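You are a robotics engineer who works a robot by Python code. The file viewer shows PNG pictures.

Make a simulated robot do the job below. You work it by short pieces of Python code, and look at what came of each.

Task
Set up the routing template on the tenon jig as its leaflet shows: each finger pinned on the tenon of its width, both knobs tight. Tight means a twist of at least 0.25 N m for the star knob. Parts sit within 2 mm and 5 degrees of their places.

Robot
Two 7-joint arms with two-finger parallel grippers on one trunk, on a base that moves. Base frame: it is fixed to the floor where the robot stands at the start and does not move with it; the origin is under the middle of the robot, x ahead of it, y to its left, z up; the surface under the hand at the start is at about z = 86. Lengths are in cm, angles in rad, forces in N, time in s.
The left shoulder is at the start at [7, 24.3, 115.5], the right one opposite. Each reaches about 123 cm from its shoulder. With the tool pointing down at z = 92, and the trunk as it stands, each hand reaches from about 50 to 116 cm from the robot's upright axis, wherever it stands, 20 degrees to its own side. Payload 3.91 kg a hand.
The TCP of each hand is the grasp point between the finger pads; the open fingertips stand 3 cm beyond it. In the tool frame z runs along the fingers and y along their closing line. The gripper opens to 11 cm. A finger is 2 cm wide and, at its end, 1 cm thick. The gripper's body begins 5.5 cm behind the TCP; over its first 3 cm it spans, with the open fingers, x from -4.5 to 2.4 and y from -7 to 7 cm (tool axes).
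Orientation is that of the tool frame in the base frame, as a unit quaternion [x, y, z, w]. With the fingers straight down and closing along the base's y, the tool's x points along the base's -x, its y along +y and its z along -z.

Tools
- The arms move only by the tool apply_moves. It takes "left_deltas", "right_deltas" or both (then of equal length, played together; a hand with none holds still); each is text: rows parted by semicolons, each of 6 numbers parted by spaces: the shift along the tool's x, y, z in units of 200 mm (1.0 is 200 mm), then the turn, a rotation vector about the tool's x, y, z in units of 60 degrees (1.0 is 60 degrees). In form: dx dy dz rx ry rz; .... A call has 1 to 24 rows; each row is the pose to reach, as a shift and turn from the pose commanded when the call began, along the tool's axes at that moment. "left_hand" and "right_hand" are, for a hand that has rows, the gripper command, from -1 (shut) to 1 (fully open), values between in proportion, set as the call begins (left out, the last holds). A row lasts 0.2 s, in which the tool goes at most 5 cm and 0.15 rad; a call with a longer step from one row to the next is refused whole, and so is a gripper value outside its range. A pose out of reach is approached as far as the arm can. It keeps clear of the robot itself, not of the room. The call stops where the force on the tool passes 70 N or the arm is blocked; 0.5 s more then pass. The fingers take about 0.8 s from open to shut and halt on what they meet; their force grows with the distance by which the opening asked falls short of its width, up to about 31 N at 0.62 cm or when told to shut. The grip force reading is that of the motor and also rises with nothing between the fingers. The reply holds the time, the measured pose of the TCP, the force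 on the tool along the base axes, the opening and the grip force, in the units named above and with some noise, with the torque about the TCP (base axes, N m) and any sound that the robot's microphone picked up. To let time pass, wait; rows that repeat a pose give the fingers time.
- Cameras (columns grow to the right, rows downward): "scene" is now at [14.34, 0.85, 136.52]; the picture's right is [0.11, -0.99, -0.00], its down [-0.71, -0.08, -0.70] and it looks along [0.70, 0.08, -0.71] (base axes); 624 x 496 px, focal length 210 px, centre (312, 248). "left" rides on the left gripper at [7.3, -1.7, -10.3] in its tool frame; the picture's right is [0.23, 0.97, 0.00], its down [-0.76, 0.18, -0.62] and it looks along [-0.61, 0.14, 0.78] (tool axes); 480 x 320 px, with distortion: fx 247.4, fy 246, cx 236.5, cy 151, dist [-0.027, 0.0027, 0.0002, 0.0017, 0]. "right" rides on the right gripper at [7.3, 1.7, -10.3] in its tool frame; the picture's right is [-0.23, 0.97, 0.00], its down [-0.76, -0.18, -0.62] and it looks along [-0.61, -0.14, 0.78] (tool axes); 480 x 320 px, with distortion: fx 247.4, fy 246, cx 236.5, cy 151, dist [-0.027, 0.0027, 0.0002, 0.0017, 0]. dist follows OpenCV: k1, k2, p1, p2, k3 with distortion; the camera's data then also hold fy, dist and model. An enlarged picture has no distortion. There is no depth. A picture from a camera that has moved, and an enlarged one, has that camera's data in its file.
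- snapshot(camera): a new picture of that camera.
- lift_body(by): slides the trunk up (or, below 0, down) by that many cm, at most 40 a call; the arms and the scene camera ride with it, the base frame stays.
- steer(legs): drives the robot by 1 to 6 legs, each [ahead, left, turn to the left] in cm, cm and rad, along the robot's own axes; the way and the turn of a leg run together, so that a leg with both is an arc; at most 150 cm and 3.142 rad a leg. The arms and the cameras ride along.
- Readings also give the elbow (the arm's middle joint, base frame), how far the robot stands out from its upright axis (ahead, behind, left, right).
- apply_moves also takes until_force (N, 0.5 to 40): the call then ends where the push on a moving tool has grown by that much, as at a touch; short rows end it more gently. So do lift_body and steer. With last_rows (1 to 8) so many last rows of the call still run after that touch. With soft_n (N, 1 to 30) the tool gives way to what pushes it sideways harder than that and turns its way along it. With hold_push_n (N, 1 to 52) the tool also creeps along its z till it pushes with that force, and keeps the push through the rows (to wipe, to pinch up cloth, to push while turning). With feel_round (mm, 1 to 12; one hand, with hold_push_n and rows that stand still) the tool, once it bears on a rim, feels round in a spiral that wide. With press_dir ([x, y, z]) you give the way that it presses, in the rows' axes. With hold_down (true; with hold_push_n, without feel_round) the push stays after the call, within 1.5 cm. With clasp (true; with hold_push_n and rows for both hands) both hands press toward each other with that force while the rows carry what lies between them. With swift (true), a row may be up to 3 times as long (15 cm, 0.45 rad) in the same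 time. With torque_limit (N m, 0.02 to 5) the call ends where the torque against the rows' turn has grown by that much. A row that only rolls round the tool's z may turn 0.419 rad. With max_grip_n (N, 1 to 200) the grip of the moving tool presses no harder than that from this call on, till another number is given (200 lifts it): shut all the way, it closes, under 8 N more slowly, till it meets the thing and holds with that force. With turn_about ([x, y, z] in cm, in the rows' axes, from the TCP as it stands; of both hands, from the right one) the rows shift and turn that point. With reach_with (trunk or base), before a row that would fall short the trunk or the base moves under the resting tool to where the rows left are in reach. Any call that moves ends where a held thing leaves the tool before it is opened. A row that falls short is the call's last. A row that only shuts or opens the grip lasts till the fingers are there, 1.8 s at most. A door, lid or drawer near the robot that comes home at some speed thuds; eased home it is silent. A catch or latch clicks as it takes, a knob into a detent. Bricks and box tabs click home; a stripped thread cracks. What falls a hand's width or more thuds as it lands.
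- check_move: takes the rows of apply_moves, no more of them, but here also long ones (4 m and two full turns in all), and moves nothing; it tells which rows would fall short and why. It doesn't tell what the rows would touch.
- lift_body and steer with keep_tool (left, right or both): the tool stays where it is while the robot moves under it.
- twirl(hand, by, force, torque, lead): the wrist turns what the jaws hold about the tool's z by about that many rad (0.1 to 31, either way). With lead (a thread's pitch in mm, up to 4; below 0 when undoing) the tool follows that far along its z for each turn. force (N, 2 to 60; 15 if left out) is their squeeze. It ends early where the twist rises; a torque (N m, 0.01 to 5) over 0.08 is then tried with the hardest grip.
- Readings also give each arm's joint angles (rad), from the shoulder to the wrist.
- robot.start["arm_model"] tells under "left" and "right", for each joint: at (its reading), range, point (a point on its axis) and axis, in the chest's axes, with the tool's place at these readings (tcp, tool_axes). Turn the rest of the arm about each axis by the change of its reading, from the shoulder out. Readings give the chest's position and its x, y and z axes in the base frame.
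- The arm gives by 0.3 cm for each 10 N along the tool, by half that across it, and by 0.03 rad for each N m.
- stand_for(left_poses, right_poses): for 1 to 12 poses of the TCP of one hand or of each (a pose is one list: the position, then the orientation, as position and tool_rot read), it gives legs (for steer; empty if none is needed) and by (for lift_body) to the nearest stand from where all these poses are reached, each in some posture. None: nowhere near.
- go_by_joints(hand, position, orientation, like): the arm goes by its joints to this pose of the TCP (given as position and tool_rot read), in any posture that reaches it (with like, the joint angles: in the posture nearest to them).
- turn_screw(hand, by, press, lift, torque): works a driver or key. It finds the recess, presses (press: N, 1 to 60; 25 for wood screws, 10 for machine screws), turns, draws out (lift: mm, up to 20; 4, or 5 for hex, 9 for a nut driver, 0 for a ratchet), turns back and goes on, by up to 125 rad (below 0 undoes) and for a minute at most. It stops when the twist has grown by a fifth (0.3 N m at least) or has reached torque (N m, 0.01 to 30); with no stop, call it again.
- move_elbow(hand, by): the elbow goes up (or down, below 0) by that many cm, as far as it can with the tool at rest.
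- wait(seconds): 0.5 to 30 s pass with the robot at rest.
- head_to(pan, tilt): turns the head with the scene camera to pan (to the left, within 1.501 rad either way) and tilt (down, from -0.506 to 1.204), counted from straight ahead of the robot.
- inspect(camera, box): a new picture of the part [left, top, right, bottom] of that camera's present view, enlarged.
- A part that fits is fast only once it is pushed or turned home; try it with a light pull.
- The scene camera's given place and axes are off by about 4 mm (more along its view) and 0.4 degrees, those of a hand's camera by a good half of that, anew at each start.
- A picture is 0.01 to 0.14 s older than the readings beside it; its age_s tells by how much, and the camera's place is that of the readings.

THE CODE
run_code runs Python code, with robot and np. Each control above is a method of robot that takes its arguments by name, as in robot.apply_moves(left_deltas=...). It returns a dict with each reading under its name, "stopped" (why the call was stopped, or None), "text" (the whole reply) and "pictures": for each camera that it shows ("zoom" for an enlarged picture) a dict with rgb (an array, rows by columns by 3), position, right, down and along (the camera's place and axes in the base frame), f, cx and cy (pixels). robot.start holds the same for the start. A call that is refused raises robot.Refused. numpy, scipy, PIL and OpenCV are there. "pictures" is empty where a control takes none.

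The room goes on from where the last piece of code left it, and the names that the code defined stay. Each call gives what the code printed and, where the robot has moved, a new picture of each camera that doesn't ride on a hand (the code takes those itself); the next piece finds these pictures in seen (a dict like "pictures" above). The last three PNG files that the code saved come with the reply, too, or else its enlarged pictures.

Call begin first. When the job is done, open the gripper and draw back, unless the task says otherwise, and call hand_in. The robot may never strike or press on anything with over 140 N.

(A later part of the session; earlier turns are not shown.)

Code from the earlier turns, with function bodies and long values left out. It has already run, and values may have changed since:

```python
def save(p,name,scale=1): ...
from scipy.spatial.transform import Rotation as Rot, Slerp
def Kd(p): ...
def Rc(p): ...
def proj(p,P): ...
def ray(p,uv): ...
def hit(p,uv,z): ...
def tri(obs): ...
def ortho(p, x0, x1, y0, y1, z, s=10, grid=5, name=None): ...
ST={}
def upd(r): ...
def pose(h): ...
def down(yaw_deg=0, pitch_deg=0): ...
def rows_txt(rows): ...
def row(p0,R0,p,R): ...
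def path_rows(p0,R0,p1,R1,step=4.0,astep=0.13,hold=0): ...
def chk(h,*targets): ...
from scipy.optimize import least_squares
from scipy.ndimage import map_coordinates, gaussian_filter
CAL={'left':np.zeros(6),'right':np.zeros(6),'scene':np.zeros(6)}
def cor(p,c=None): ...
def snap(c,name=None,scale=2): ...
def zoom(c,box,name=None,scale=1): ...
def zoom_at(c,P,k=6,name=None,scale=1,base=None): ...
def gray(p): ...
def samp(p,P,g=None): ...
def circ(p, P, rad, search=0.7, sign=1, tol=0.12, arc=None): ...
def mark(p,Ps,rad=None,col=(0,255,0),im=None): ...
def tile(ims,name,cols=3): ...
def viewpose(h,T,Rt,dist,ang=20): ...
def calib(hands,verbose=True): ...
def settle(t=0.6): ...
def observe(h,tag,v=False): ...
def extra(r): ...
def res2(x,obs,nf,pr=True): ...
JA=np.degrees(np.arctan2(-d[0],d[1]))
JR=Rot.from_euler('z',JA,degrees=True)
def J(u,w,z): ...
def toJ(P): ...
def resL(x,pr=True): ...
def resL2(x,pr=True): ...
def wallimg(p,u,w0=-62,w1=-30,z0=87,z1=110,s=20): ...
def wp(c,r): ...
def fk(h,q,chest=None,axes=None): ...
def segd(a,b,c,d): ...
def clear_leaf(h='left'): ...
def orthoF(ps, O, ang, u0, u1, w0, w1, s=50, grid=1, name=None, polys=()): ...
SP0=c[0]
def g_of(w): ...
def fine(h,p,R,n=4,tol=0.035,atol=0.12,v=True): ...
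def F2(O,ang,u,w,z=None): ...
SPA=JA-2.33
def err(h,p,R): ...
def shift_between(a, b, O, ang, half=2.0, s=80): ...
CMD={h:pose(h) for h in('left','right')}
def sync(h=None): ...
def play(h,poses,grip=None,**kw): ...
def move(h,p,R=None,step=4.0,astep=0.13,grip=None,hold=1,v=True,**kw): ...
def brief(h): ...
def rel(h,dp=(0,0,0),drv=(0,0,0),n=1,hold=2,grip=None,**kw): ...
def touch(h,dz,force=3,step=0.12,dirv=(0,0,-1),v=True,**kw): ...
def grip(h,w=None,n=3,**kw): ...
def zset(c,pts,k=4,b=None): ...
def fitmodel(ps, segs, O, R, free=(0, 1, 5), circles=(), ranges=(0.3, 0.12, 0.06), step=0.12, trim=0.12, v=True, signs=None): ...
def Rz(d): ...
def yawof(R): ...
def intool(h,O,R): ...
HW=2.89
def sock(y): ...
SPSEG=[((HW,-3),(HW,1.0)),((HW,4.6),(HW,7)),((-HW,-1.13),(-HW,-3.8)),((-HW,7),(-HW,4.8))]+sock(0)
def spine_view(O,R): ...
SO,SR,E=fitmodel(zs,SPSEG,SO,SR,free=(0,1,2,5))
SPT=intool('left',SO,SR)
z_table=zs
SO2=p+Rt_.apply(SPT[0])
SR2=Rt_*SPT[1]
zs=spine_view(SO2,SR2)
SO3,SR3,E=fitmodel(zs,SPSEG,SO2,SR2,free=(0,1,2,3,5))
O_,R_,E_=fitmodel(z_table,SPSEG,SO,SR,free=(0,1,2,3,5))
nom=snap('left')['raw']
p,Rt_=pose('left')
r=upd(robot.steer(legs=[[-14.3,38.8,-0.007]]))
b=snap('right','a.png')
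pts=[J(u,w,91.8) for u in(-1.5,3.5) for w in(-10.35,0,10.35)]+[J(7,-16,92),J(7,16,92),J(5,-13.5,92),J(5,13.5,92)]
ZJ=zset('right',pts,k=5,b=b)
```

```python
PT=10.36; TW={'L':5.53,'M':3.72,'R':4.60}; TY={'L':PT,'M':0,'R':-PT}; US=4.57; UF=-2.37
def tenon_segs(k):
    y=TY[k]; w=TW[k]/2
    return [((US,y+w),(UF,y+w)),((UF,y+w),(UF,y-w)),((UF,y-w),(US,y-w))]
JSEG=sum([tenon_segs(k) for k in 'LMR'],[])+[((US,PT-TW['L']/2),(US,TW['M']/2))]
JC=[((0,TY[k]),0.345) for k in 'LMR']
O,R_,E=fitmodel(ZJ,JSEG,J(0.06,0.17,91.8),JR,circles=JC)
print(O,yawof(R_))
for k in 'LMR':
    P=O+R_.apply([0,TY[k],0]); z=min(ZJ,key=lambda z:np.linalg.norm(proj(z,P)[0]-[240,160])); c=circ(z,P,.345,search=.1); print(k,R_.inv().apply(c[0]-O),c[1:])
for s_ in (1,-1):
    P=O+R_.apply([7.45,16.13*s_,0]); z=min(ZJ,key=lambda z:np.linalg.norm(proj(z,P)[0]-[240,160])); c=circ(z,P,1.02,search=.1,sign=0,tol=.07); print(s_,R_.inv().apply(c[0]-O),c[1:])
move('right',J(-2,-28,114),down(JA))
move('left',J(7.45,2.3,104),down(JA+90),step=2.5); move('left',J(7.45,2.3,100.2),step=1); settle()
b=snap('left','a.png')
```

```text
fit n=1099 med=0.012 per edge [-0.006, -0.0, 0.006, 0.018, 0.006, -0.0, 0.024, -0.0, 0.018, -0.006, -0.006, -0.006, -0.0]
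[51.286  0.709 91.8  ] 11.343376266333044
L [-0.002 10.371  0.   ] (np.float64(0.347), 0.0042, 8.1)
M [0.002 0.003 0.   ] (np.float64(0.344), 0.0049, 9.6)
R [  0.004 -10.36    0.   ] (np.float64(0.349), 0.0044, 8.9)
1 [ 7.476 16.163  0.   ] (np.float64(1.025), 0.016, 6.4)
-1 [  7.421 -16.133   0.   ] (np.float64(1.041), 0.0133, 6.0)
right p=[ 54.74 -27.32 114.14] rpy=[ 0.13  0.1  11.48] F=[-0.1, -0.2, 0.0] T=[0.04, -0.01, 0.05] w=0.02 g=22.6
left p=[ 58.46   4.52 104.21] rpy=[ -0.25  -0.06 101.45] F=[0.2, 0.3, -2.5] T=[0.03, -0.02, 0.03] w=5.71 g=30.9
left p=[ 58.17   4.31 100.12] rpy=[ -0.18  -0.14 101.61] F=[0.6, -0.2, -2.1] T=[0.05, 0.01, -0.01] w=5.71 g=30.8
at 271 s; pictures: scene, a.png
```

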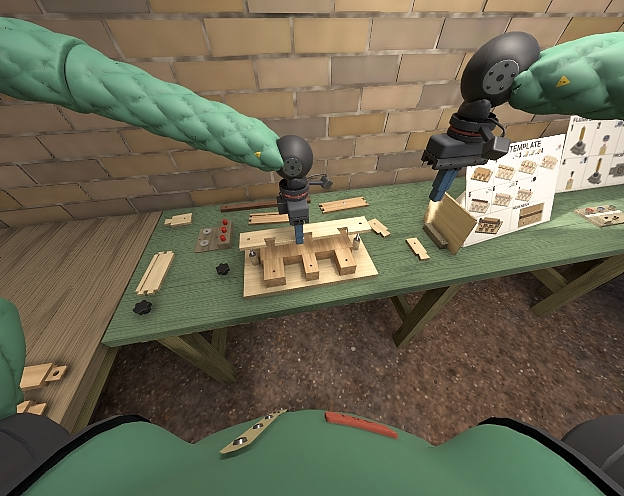

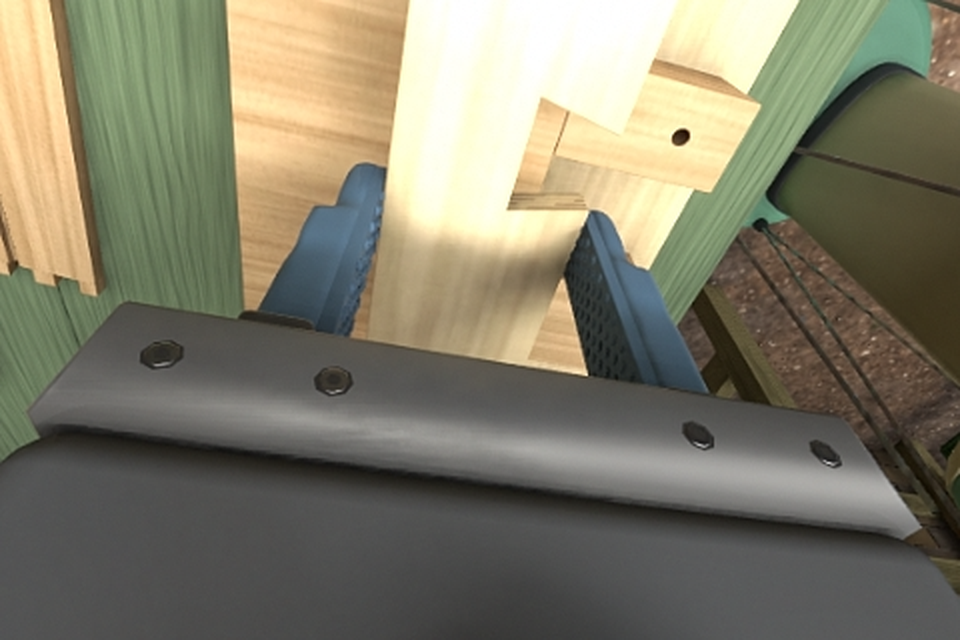

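```python
p,Rt_=pose('left'); SO=p+Rt_.apply(SPT[0]+[0,0,-0.25]); SR=Rt_*SPT[1]
zs=spine_view(SO,SR); SO,SR,E=fitmodel(zs,SPSEG,SO,SR,free=(0,1,2,5)); print(toJ(SO),yawof(SR)-JA,intool('left',SO,SR)[0])
O_,R_,E_=fitmodel(zs,SPSEG,SO,SR,free=(0,1,2,3,5)); print(toJ(O_),R_.as_euler('xyz',degrees=True))
orthoF(zs,SO,yawof(SR),-5,5,-6,9,s=60,grid=0,polys=[E],name='a.png')
zj=zset('left',[J(0,0,91.8),J(4,0,91.8),J(17,-4,91.8),J(17,3,91.8),J(17,10,91.8),J(-6,0,88),J(3.5,12,91.8)],k=4)
orthoF([b]+zj,J(0,0,91.8),JA,-8,20,-10,18,s=30,name='b.png');
```

```text
fit n=200 med=0.006 per edge [0.005, 0.001, -0.006, -0.027, -0.004, 0.012, -0.007]
[ 7.601 -0.054 98.117] 0.605661837704023 [ 2.355 -0.055  1.987]
fit n=183 med=0.006 per edge [0.006, 0.0, -0.006, -0.002, -0.022, 0.012, -0.001]
[ 7.602 -0.056 98.105] [-0.52  -0.165 12.061]
at 271 s; pictures: a.png, b.png
```

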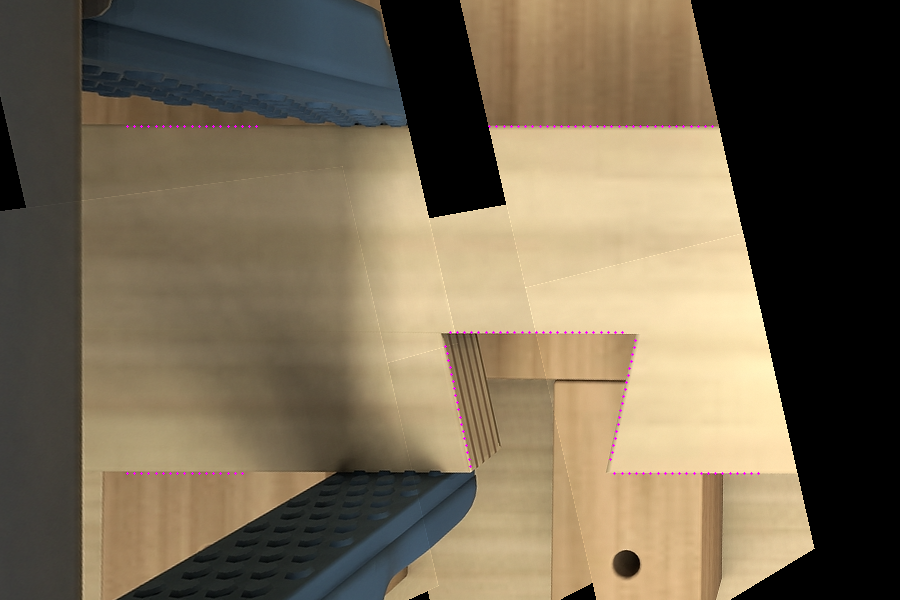

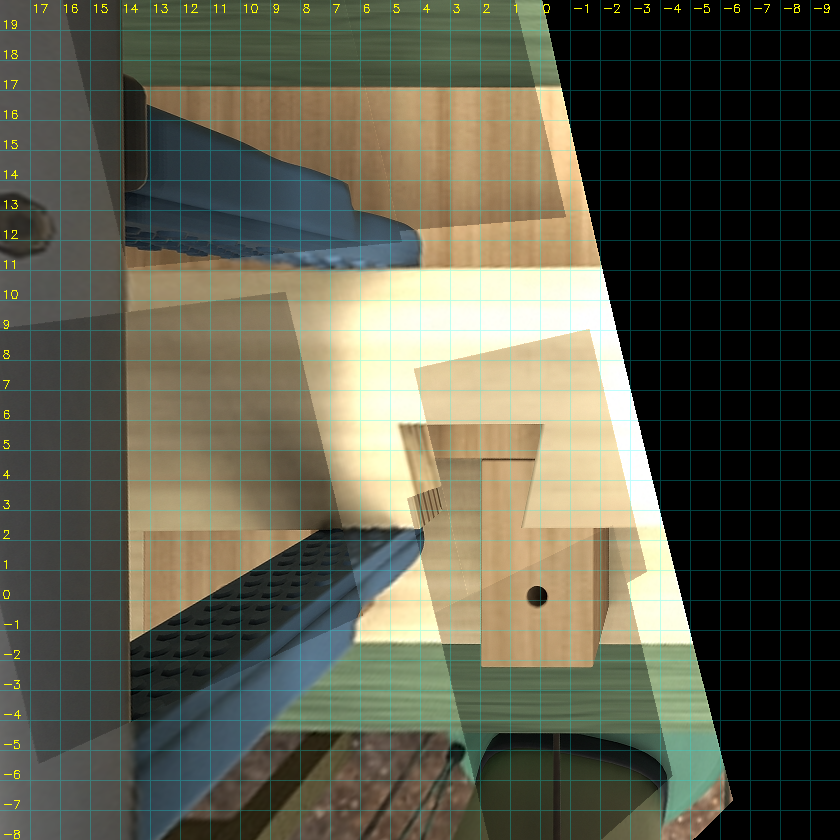

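```python
SU=7.45; SW=16.15
def jig_from_left(O0=None,v=True):
    zj=zset('left',[J(0,0,91.8),J(17,1,91.8),J(17,9,91.8),J(1,12,91.8)],k=4)
    segs=[((2.0,1.86),(UF,1.86)),((UF,1.86),(UF,-1.86)),((UF,-1.86),(2.0,-1.86))]
    O,R_,E=fitmodel(zj,segs,J(0.1,0.1,91.8) if O0 is None else O0,JR,circles=[((0,0),.345)],ranges=(0.35,0.12,0.06),v=False)
    O2,R2,E=fitmodel(zj,segs+[((UB,0),(UB,12))],O,R_,circles=[((0,0),.345)],ranges=(0.15,0.06),v=v)
    return O2,R2,zj,E
UB=17.0
OJ,RJ,zj,E=jig_from_left(); print(toJ(OJ),yawof(RJ)-JA)
SPT=intool('left',SO,SR)
def spine_err(OJ,RJ,SO,SR):
    out=[RJ.inv().apply(SO+SR.apply([0,s_*SW,0])-OJ)-[SU,s_*SW,0] for s_ in(1,-1)]
    print('hole-stud L',out[0],'R',out[1],'dyaw',round(yawof(SR)-yawof(RJ),2)); return (out[0]+out[1])/2,yawof(SR)-yawof(RJ)
e,dy=spine_err(OJ,RJ,SO,SR)
a=zoom_at('scene',J(SU,SW,96.5),k=6); c=zoom_at('scene',J(SU,-SW,96.5),k=6)
tile([np.asarray(a['rgb']),np.asarray(c['rgb'])],'a.png')
```

```text
fit n=230 med=0.008 per edge [0.032, -0.034, 0.002, -0.004, -0.011]
[ 0.096  0.083 91.8  ] -0.05793836901718841
hole-stud L [-0.132 -0.131  6.312] R [ 0.242 -0.129  6.323] dyaw 0.66
at 271 s; pictures: a.png
```

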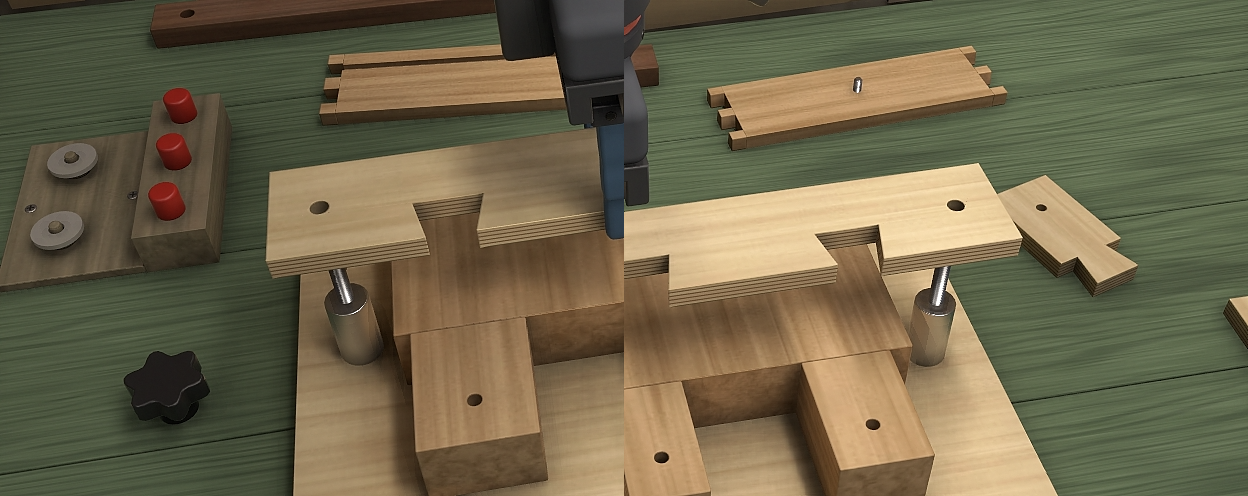

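```python
def nudge(h,C,dj,dyaw=0,dz=0,**kw):
    # move point C by dj (jig axes) and turn about it
    p0,R0=CMD[h]; Rr=Rz(dyaw); p1=C+JR.apply([dj[0],dj[1],dz])+Rr.apply(p0-C)
    return play(h,[(p1,Rr*R0)]*3,**kw)
def spine_now(v=False):
    p,Rt_=pose('left'); SO=p+Rt_.apply(SPT[0]); SR=Rt_*SPT[1]
    OJ,RJ,zj,E=jig_from_left(v=v); return (SO,SR)+spine_err(OJ,RJ,SO,SR)
nudge('left',SO,-e,-dy,-0.25,until_force=4); settle(); SO,SR,e,dy=spine_now()
Rt=down(JA,17); T=J(SU,-SW,98); pv=viewpose('right',T,Rt,30,17); print(pv,chk('right',(pv,Rt)))
move('right',pv,Rt); settle()
z=zoom_at('right',J(SU,-SW,97),name='a.png',scale=2); print(toJ(z['position']))
snap('right','b.png')
```

```text
hole-stud L [-0.134 -0.082  6.154] R [ 0.093 -0.082  6.113] dyaw 0.4
[ 65.664 -13.006 116.016] every row is in reach
right p=[ 65.89 -13.01 116.31] rpy=[ 0.08 16.99 11.39] F=[0.5, 0.5, -0.4] T=[-0.01, -0.02, -0.05] w=0.02 g=23.2
[  7.695 -14.404 128.658]
at 275 s; pictures: scene, a.png, b.png
```

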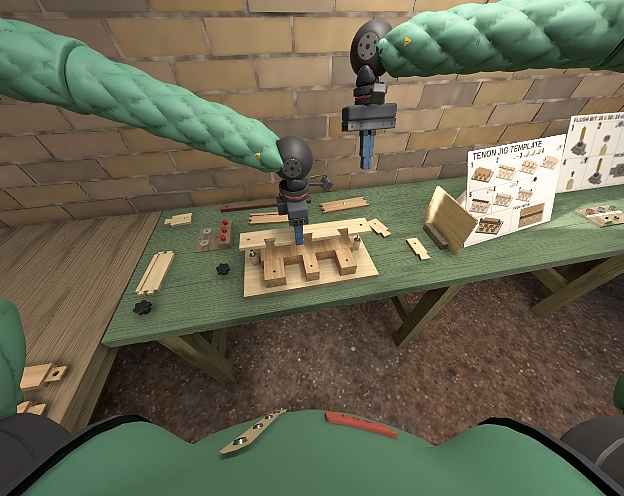

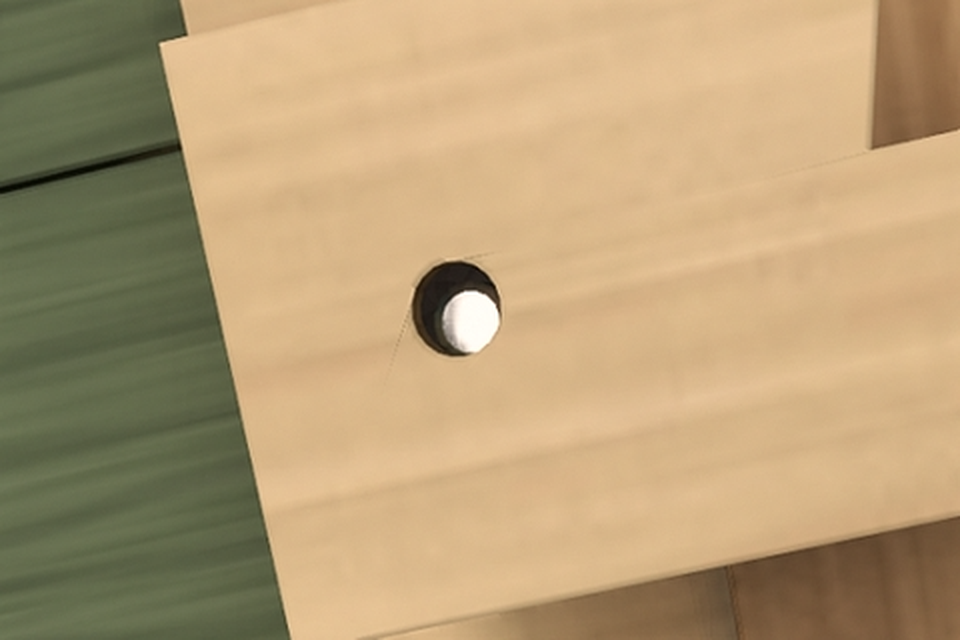

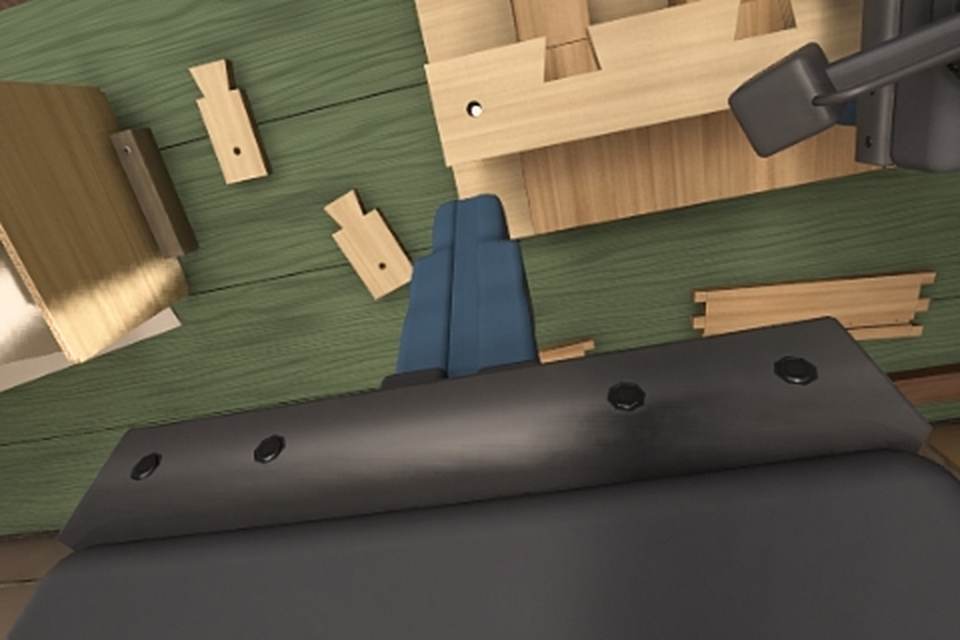

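```python
def right_check(ztop,v=True):
    z=zoom_at('right',J(SU,-SW,97))
    ch=circ(z,J(SU,-SW,ztop),0.45,search=.4); cs=circ(z,J(SU,-SW,96.3),0.29,search=.4,sign=-1,tol=.05)
    zz=zset('right',[J(10.3,-15,ztop),J(10.3,-8,ztop),J(10.3,-2,ztop),J(17,-10,91.8),J(17,-2,91.8),J(17,6,91.8)],k=4)
    O1,R1,_=fitmodel(zz,[((HW,-18),(HW,-4))],J(SU,0,ztop),JR,free=(0,5),ranges=(.5,.15,.06),v=v)
    O2,R2,_=fitmodel(zz,[((0,-13),(0,6))],J(17,0,91.8),JR,free=(0,5),ranges=(.5,.15,.06),v=v)
    print('R hole-stud',JR.inv().apply(ch[0]-cs[0])[:2],ch[1:],cs[1:],'yaw spine',round(yawof(R1)-JA,2),'block',round(yawof(R2)-JA,2),'gap',toJ(O2)[0]-toJ(O1)[0])
    return JR.inv().apply(ch[0]-cs[0])[:2],yawof(R1)-yawof(R2),z
eR,dyR,z=right_check(97.95)
SO,SR,e,dy=spine_now(True)
```

```text
fit n=285 med=0.005 per edge [-0.0]
fit n=414 med=0.006 per edge [-0.0]
R hole-stud [-0.12  -0.013] (np.float64(0.437), 0.0044, 8.9) (np.float64(0.291), 0.0048, 10.9) yaw spine -0.58 block -0.12 gap 9.511566299554715
fit n=229 med=0.006 per edge [0.039, -0.006, 0.003, -0.006, -0.009]
hole-stud L [ 0.206 -0.07   6.076] R [ 0.023 -0.069  6.217] dyaw -0.32
at 275 s; pictures: 588_zoom.png, 589_zoom.png, 590_zoom.png
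```

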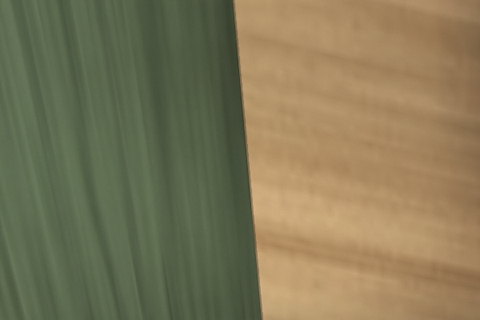

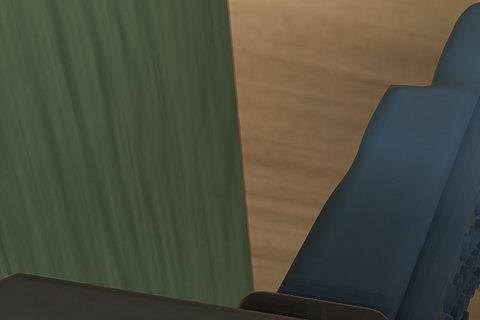

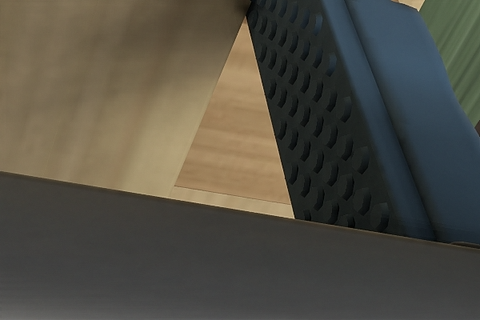

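```python
for i in range(5):
    p,Rt_=pose('left'); SO=p+Rt_.apply(SPT[0]); zt=(SO+(Rt_*SPT[1]).apply([0,-SW,0]))[2]
    eR,dyR,z=right_check(zt,v=False); cu=eR[0]-np.radians(dyR)*SW; eL=eR[0]-np.radians(dyR)*2*SW
    print('   centre u %.3f  L u %.3f dyaw %.2f'%(cu,eL,dyR),brief('left'))
    if max(abs(eL),abs(eR[0]),abs(eR[1]))<0.06: break
    nudge('left',SO,[-cu*.7,-eR[1]*.7],-dyR*.7); settle()
save(z,'a.png',2)
```

```text
R hole-stud [-0.12  -0.008] (np.float64(0.436), 0.0049, 8.7) (np.float64(0.291), 0.0048, 10.8) yaw spine -0.58 block -0.12 gap 9.51728871374625
   centre u 0.010  L u 0.141 dyaw -0.46 left p=[58.21  4.43 99.93] rpy=[ -0.07   0.09 100.55] F=[-0.4, 0.2, -1.5] T=[0.06, 0.01, -0.02] w=5.71 g=30.6
R hole-stud [-0.07   0.046] (np.float64(0.435), 0.0002, 11.2) (np.float64(0.294), 0.0045, 10.6) yaw spine -0.09 block -0.11 gap 9.592616486654116
   centre u -0.076  L u -0.083 dyaw 0.02 left p=[58.02  4.36 99.86] rpy=[  0.     0.   101.03] F=[0.4, 1.0, -1.8] T=[0.04, 0.04, -0.03] w=5.71 g=30.6
R hole-stud [-0.06   0.008] (np.float64(0.436), 0.0006, 10.3) (np.float64(0.292), 0.0035, 11.3) yaw spine -0.08 block -0.11 gap 9.586720200244184
   centre u -0.069  L u -0.078 dyaw 0.03 left p=[58.03  4.32 99.88] rpy=[  0.     0.   101.03] F=[0.2, -0.1, -1.5] T=[0.03, 0.03, 0.0] w=5.71 g=30.5
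R hole-stud [ 0.037 -0.038] (np.float64(0.435), 0.0036, 9.1) (np.float64(0.293), 0.0025, 11.2) yaw spine -0.1 block -0.11 gap 9.492127992084288
   centre u 0.032  L u 0.028 dyaw 0.02 left p=[ 58.24   4.36 100.03] rpy=[  0.     0.   101.03] F=[0.3, -0.1, -1.8] T=[0.07, 0.05, 0.04] w=5.71 g=30.6
at 279 s; pictures: scene, a.png
```

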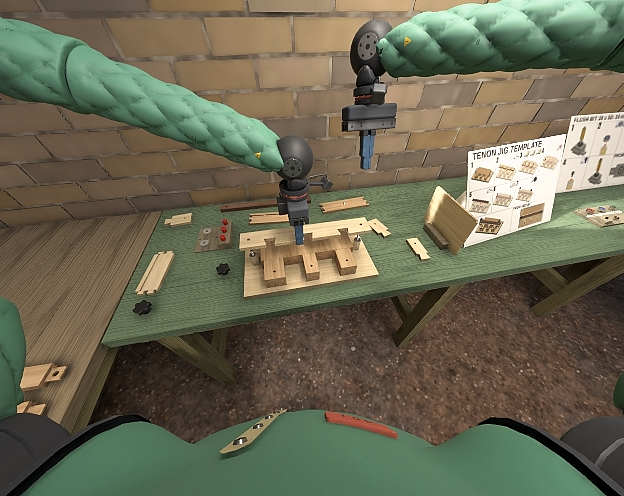

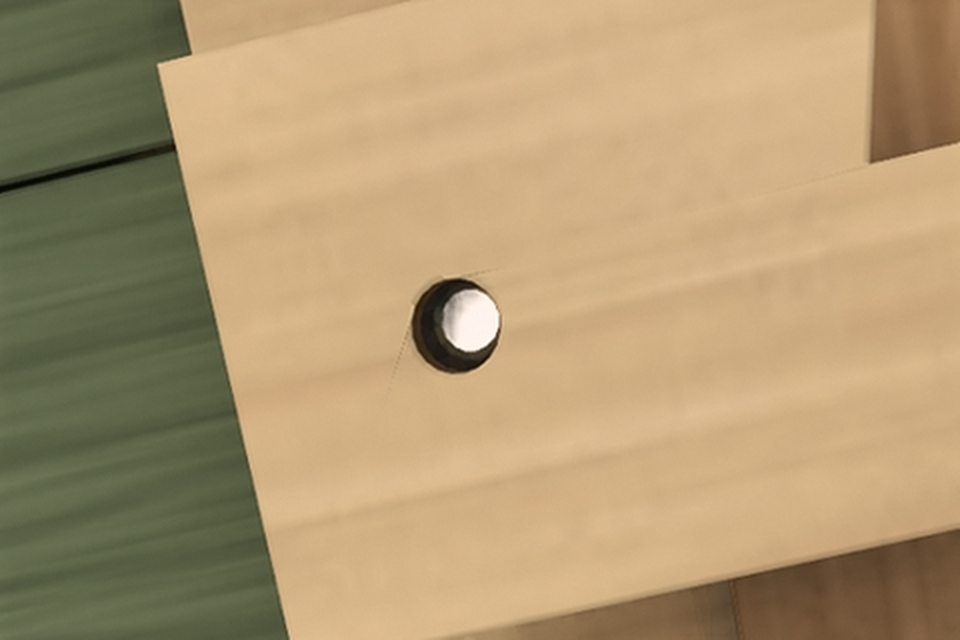

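```python
def spine_pic(name='a.png'):
    a=zoom_at('scene',J(SU,SW,95),k=6); c=zoom_at('scene',J(SU,-SW,95),k=6); z=zoom_at('right',J(SU,-SW,96.3))
    tile([np.asarray(q['rgb']) for q in(a,c,z)],name)
touch('left',0.5,force=2.5,step=0.08)
p,Rt_=pose('left'); right_check((p+Rt_.apply(SPT[0]))[2],v=False)
touch('left',0.6,force=2.5,step=0.08); settle(); print(brief('left'),ST['left_mean force'])
spine_pic()
```

```text
touch left p=[58.15  4.44 99.4 ] rpy=[  0.     0.   101.03] F=[0.3, -0.2, -1.5] T=[0.01, 0.0, 0.0] w=5.71 g=30.8
R hole-stud [ 0.008 -0.052] (np.float64(0.435), 0.004, 10.0) (np.float64(0.295), 0.0002, 13.0) yaw spine -0.09 block -0.11 gap 9.520742295209555
touch left p=[58.08  4.41 99.24] rpy=[  0.     0.   101.03] F=[-0.9, 0.1, -1.7] T=[0.06, 0.02, 0.02] w=5.71 g=30.3 STOP: stopped in row 5 (left hand): the force on the tool changed by as much as was asked; the c
left p=[57.92  4.53 99.24] rpy=[ -0.15   0.18 101.28] F=[1.1, -1.0, 1.6] T=[0.31, 0.0, 0.02] w=5.71 g=31.1 [0.79, 0.04, -0.01]
at 283 s; pictures: scene, a.png
```

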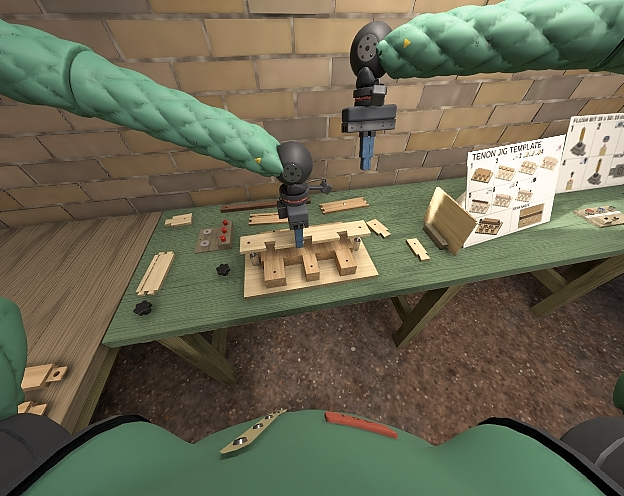

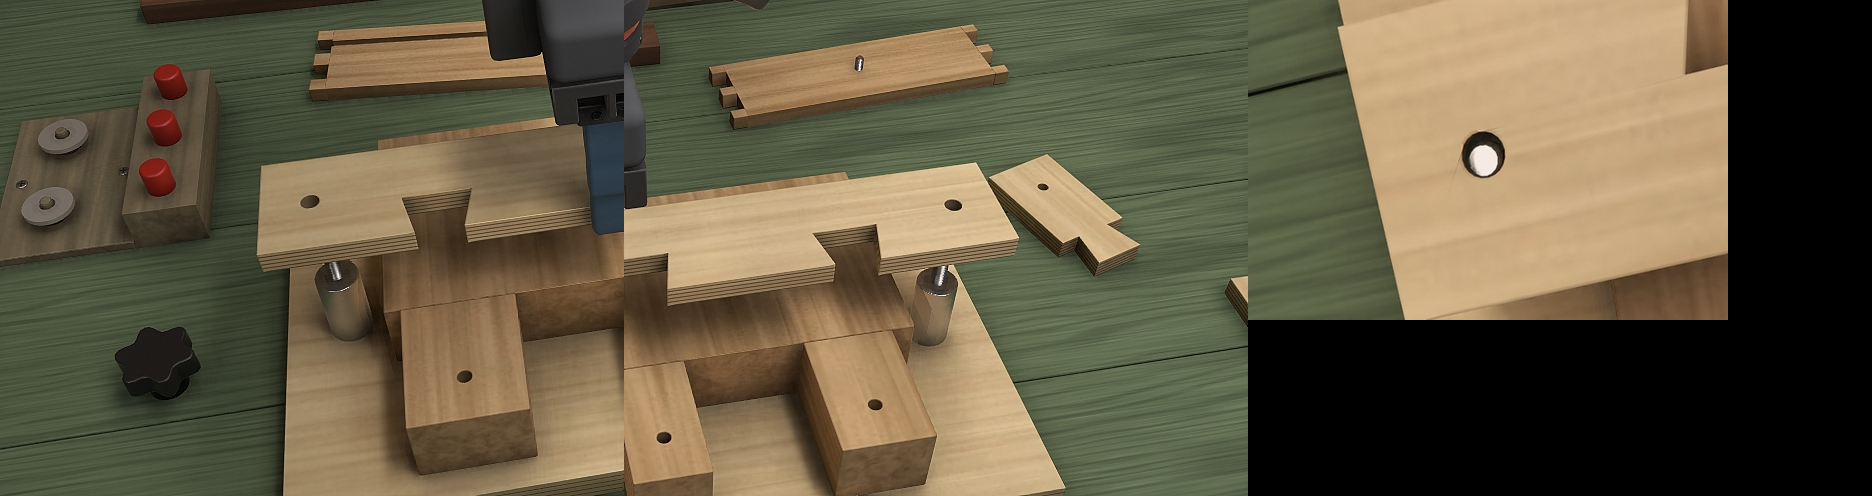

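```python
def spine_state():
    p,Rt_=pose('left'); SO=p+Rt_.apply(SPT[0]); zt=(SO+(Rt_*SPT[1]).apply([0,-SW,0]))[2]
    eR,dyR,z=right_check(zt,v=False); cu=eR[0]-np.radians(dyR)*SW; eL=eR[0]-np.radians(dyR)*2*SW
    print('   centre u %.3f  L u %.3f dyaw %.2f'%(cu,eL,dyR),brief('left'),ST.get('left_mean force')); return SO,cu,eL,eR,dyR
for i in range(4):
    SO,cu,eL,eR,dyR=spine_state()
    if max(abs(eL),abs(eR[0]),abs(eR[1]))<0.06: break
    nudge('left',SO,[-cu*.7,-eR[1]*.7],-dyR*.6); settle()
print(CMD['left'][0])
```

```text
R hole-stud [-0.09   0.081] (np.float64(0.432), 0.0005, 10.7) (np.float64(0.294), 0.0041, 13.1) yaw spine 0.08 block -0.11 gap 9.678332114860652
   centre u -0.141  L u -0.193 dyaw 0.18 left p=[57.92  4.53 99.24] rpy=[ -0.15   0.18 101.28] F=[1.1, -1.0, 1.6] T=[0.31, 0.0, 0.02] w=5.71 g=31.1 [0.79, 0.04, -0.01]
R hole-stud [-0.071 -0.144] (np.float64(0.434), 0.0048, 7.9) (np.float64(0.243), 0.0134, 9.0) yaw spine -0.08 block -0.11 gap 9.613477116023306
   centre u -0.078  L u -0.084 dyaw 0.02 left p=[58.01  4.26 99.21] rpy=[ -0.07   0.09 101.12] F=[0.7, 1.0, 1.1] T=[0.04, 0.03, -0.02] w=5.71 g=30.8 [-0.17, 0.69, 0.34]
R hole-stud [-0.036 -0.048] (np.float64(0.434), 0.0047, 9.8) (np.float64(0.295), 0.0003, 12.8) yaw spine -0.09 block -0.11 gap 9.571082891841993
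   centre u -0.040  L u -0.044 dyaw 0.01 left p=[58.04  4.45 99.27] rpy=[ -0.16   0.02 101.12] F=[-0.1, -0.1, -1.6] T=[0.04, 0.01, 0.01] w=5.71 g=31.2 [-0.04, -0.1, -1.36]
[58.307  4.477 99.24 ]
at 286 s; pictures: scene, 681_zoom.png, 682_zoom.png, 683_zoom.png
```

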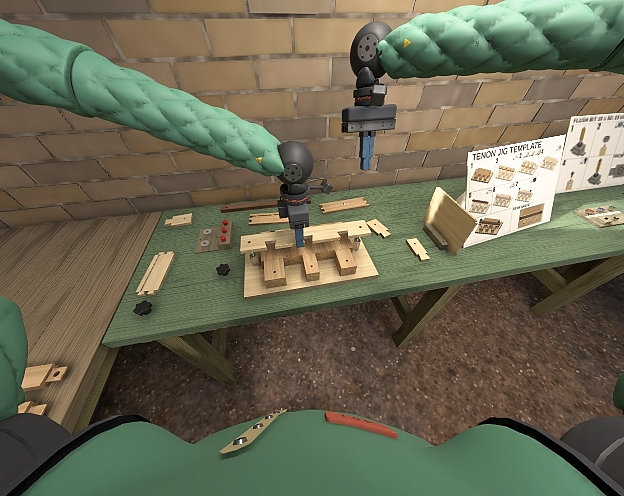

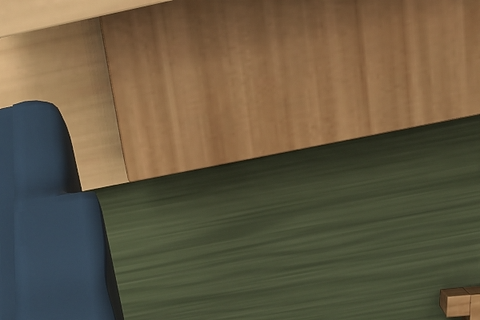

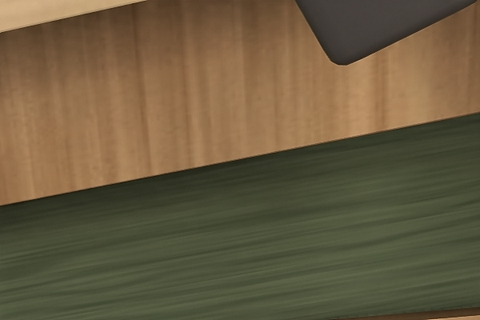

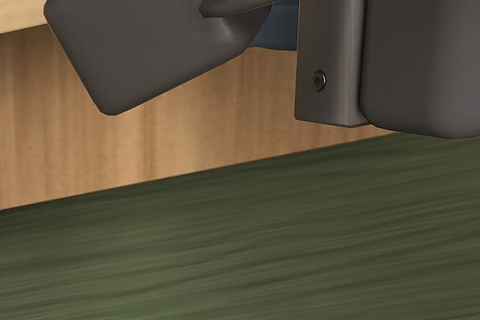

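```python
for i in range(5):
    rel('left',[0,0,-0.15],hold=3); F=np.array(ST.get('left_mean force',ST['left_contact_force'])); T=np.array(ST['left_wrist_torque']); print(brief('left'),F)
    if F[2]>2.5 or abs(T[0]-.05)>0.25: break
spine_pic()
```

```text
left p=[58.23  4.24 99.23] rpy=[ -0.16   0.02 101.12] F=[-0.6, 0.9, -0.9] T=[-0.04, -0.02, -0.03] w=5.71 g=31.0 [-0.31  0.55 -1.35]
left p=[58.16  4.28 99.01] rpy=[ -0.16   0.02 101.12] F=[-0.3, -0.1, -1.2] T=[0.04, -0.01, 0.02] w=5.71 g=30.3 [ 0.33 -0.17 -1.64]
left p=[58.26  4.31 98.76] rpy=[ -0.16   0.02 101.12] F=[-0.1, 0.1, -1.3] T=[0.04, 0.03, -0.02] w=5.71 g=30.9 [-0.06  0.17 -1.5 ]
left p=[58.24  4.44 98.71] rpy=[ -0.16   0.02 101.12] F=[0.3, 0.7, -1.0] T=[0.06, 0.01, -0.05] w=5.71 g=31.1 [-0.01  0.09 -1.82]
left p=[58.21  4.43 98.66] rpy=[ -0.16   0.02 101.12] F=[-0.6, 0.1, -1.7] T=[0.03, -0.03, -0.05] w=5.71 g=31.0 [-0.03  1.13 -1.22]
at 290 s; pictures: scene, a.png
```

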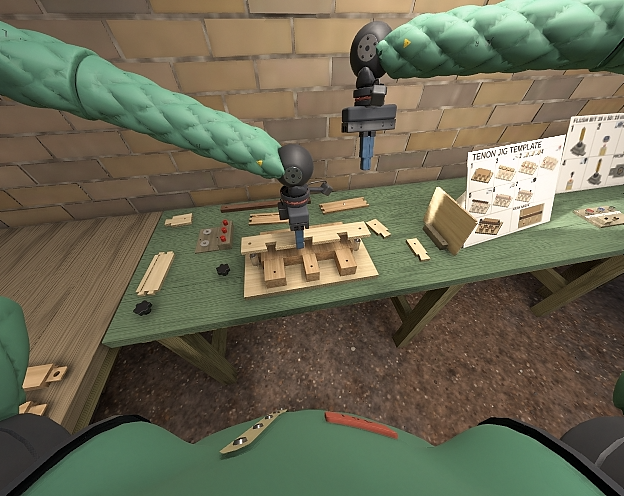

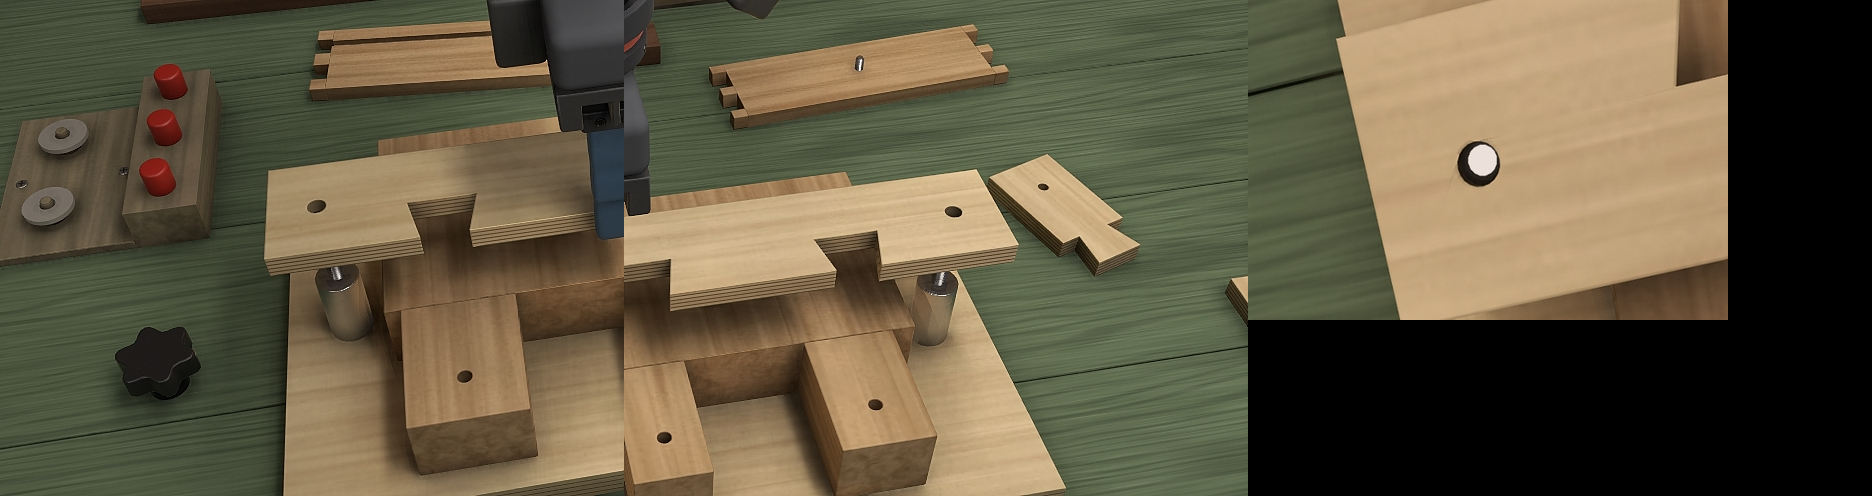

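```python
touch('left',2.0,force=6,step=0.15)
if not ST['stopped']: touch('left',CMD['left'][0][2]-94.75,force=6,step=0.12)
settle(); print(brief('left'),ST['left_mean force']); spine_pic()
```

```text
touch left p=[58.18  4.36 97.91] rpy=[  0.07  -0.09 101.03] F=[-0.7, -0.3, -2.0] T=[0.04, 0.02, 0.01] w=5.71 g=30.7 STOP: stopped in row 6 (left hand): the force on the tool changed by as much as was asked; the c
left p=[58.19  4.35 97.91] rpy=[  0.07  -0.09 101.03] F=[-0.5, -0.2, -1.5] T=[0.04, -0.01, -0.05] w=5.71 g=30.9 [-0.23, 0.28, -1.79]
at 293 s; pictures: scene, a.png
```

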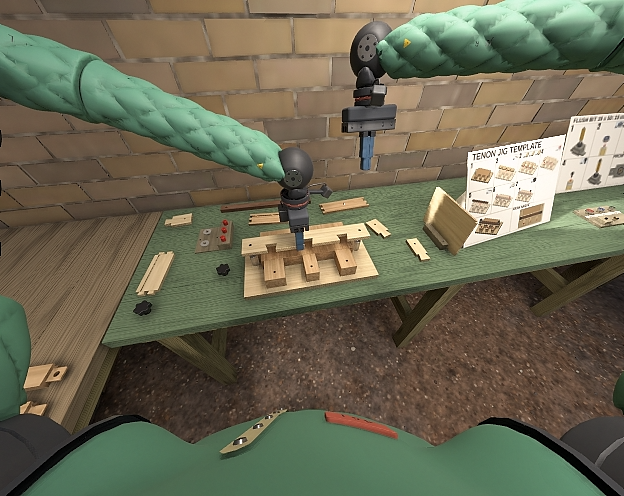

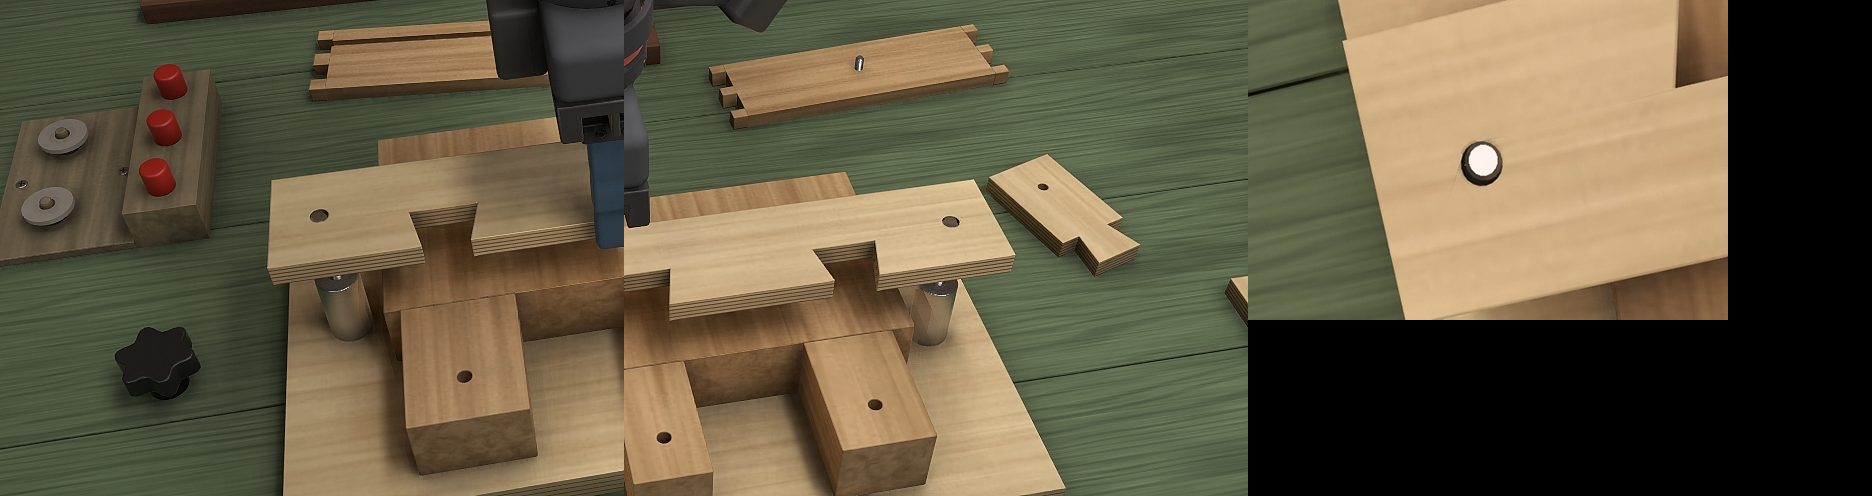

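```python
for i in range(6):
    dz=min(1.6,CMD['left'][0][2]-94.7)
    touch('left',dz,force=8,step=0.12)
    if ST['stopped'] and pose('left')[0][2]<95.3: break
    if CMD['left'][0][2]<94.75: break
settle(); print(brief('left'),ST['left_mean force']); spine_pic()
```

```text
touch left p=[58.15  4.31 96.29] rpy=[  0.16  -0.02 101.03] F=[-5.2, -1.6, 0.3] T=[-0.01, 0.09, -0.13] w=5.71 g=31.1
touch left p=[58.23  4.3  95.14] rpy=[  0.    0.  101.2] F=[0.7, 1.2, -2.6] T=[0.03, 0.0, -0.03] w=5.71 g=31.0 STOP: stopped in row 15 (left hand): the force on the tool changed by as much as was asked; the 
left p=[58.22  4.3  95.15] rpy=[  0.    0.  101.2] F=[0.4, 1.5, -2.6] T=[0.05, -0.01, 0.02] w=5.71 g=31.1 [0.04, 1.7, -1.64]
at 300 s; pictures: scene, a.png
```

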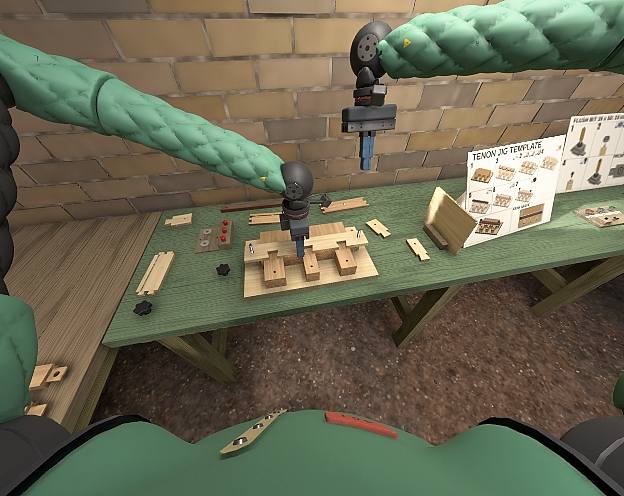

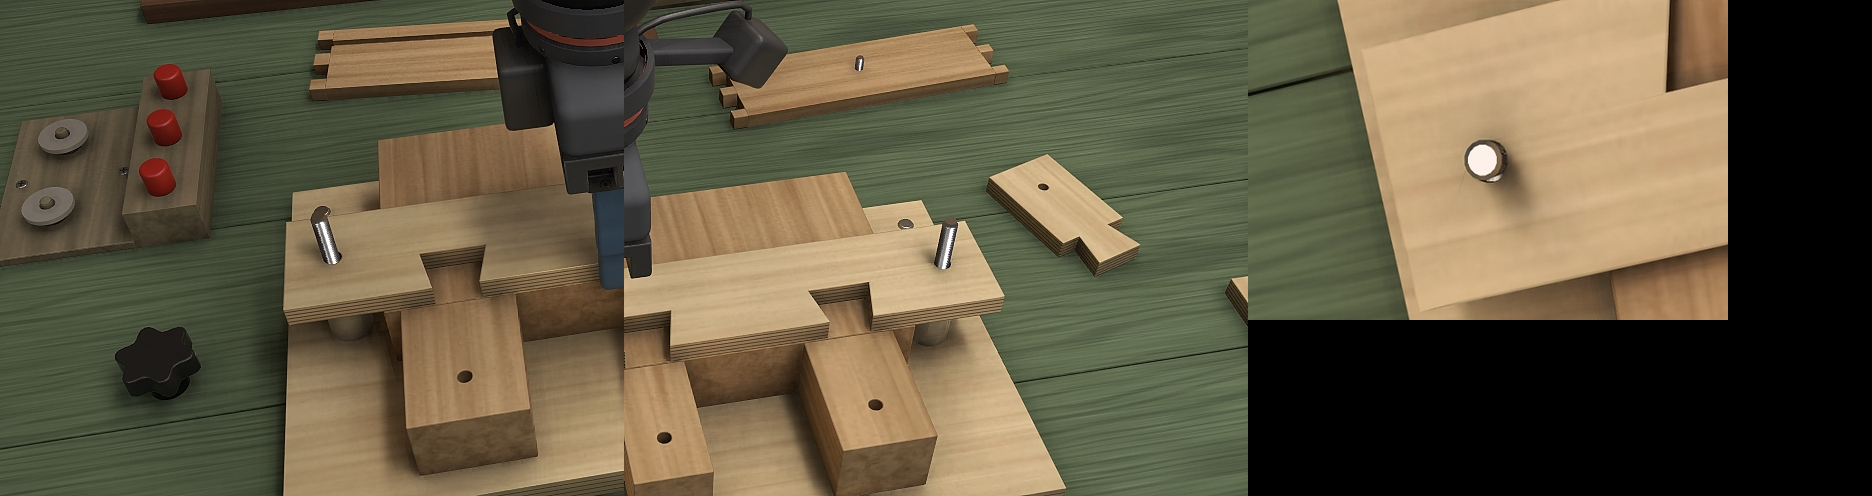

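```python
rel('left',[0,0,-0.12],hold=3); print(brief('left'))
grip('left',7.5,n=4)
rel('left',[0,0,12],n=5); move('left',[66,42,110],down(JA+90))
move('right',[64,-28,108],down(JA),grip=1); settle()
b=snap('right','a.png')
zs=zset('right',[[73,-24,87.2],[63,-35,87.2]],k=3.2,b=b)
orthoF([b]+zs,[0,0,87.2],0,55,81,-42,-16,s=35,name='b.png');
```

```text
left p=[58.22  4.33 95.14] rpy=[  0.    0.  101.2] F=[-1.0, -0.6, 3.7] T=[-0.13, 0.0, 0.08] w=5.71 g=31.3
grip left p=[58.24  4.34 95.13] rpy=[  0.16  -0.02 101.12] F=[0.9, -0.9, -0.3] T=[0.01, 0.01, -0.02] w=7.52 g=0.2 []
left p=[ 65.7   41.69 109.85] rpy=[  0.07  -0.09 101.61] F=[-0.3, 0.5, 0.3] T=[-0.02, -0.02, -0.01] w=7.52 g=0.1
right p=[ 64.17 -27.94 108.34] rpy=[ 0.02  0.23 11.36] F=[-0.2, -0.3, 0.1] T=[-0.04, 0.01, 0.0] w=10.97 g=0.2
at 310 s; pictures: scene, a.png, b.png
```

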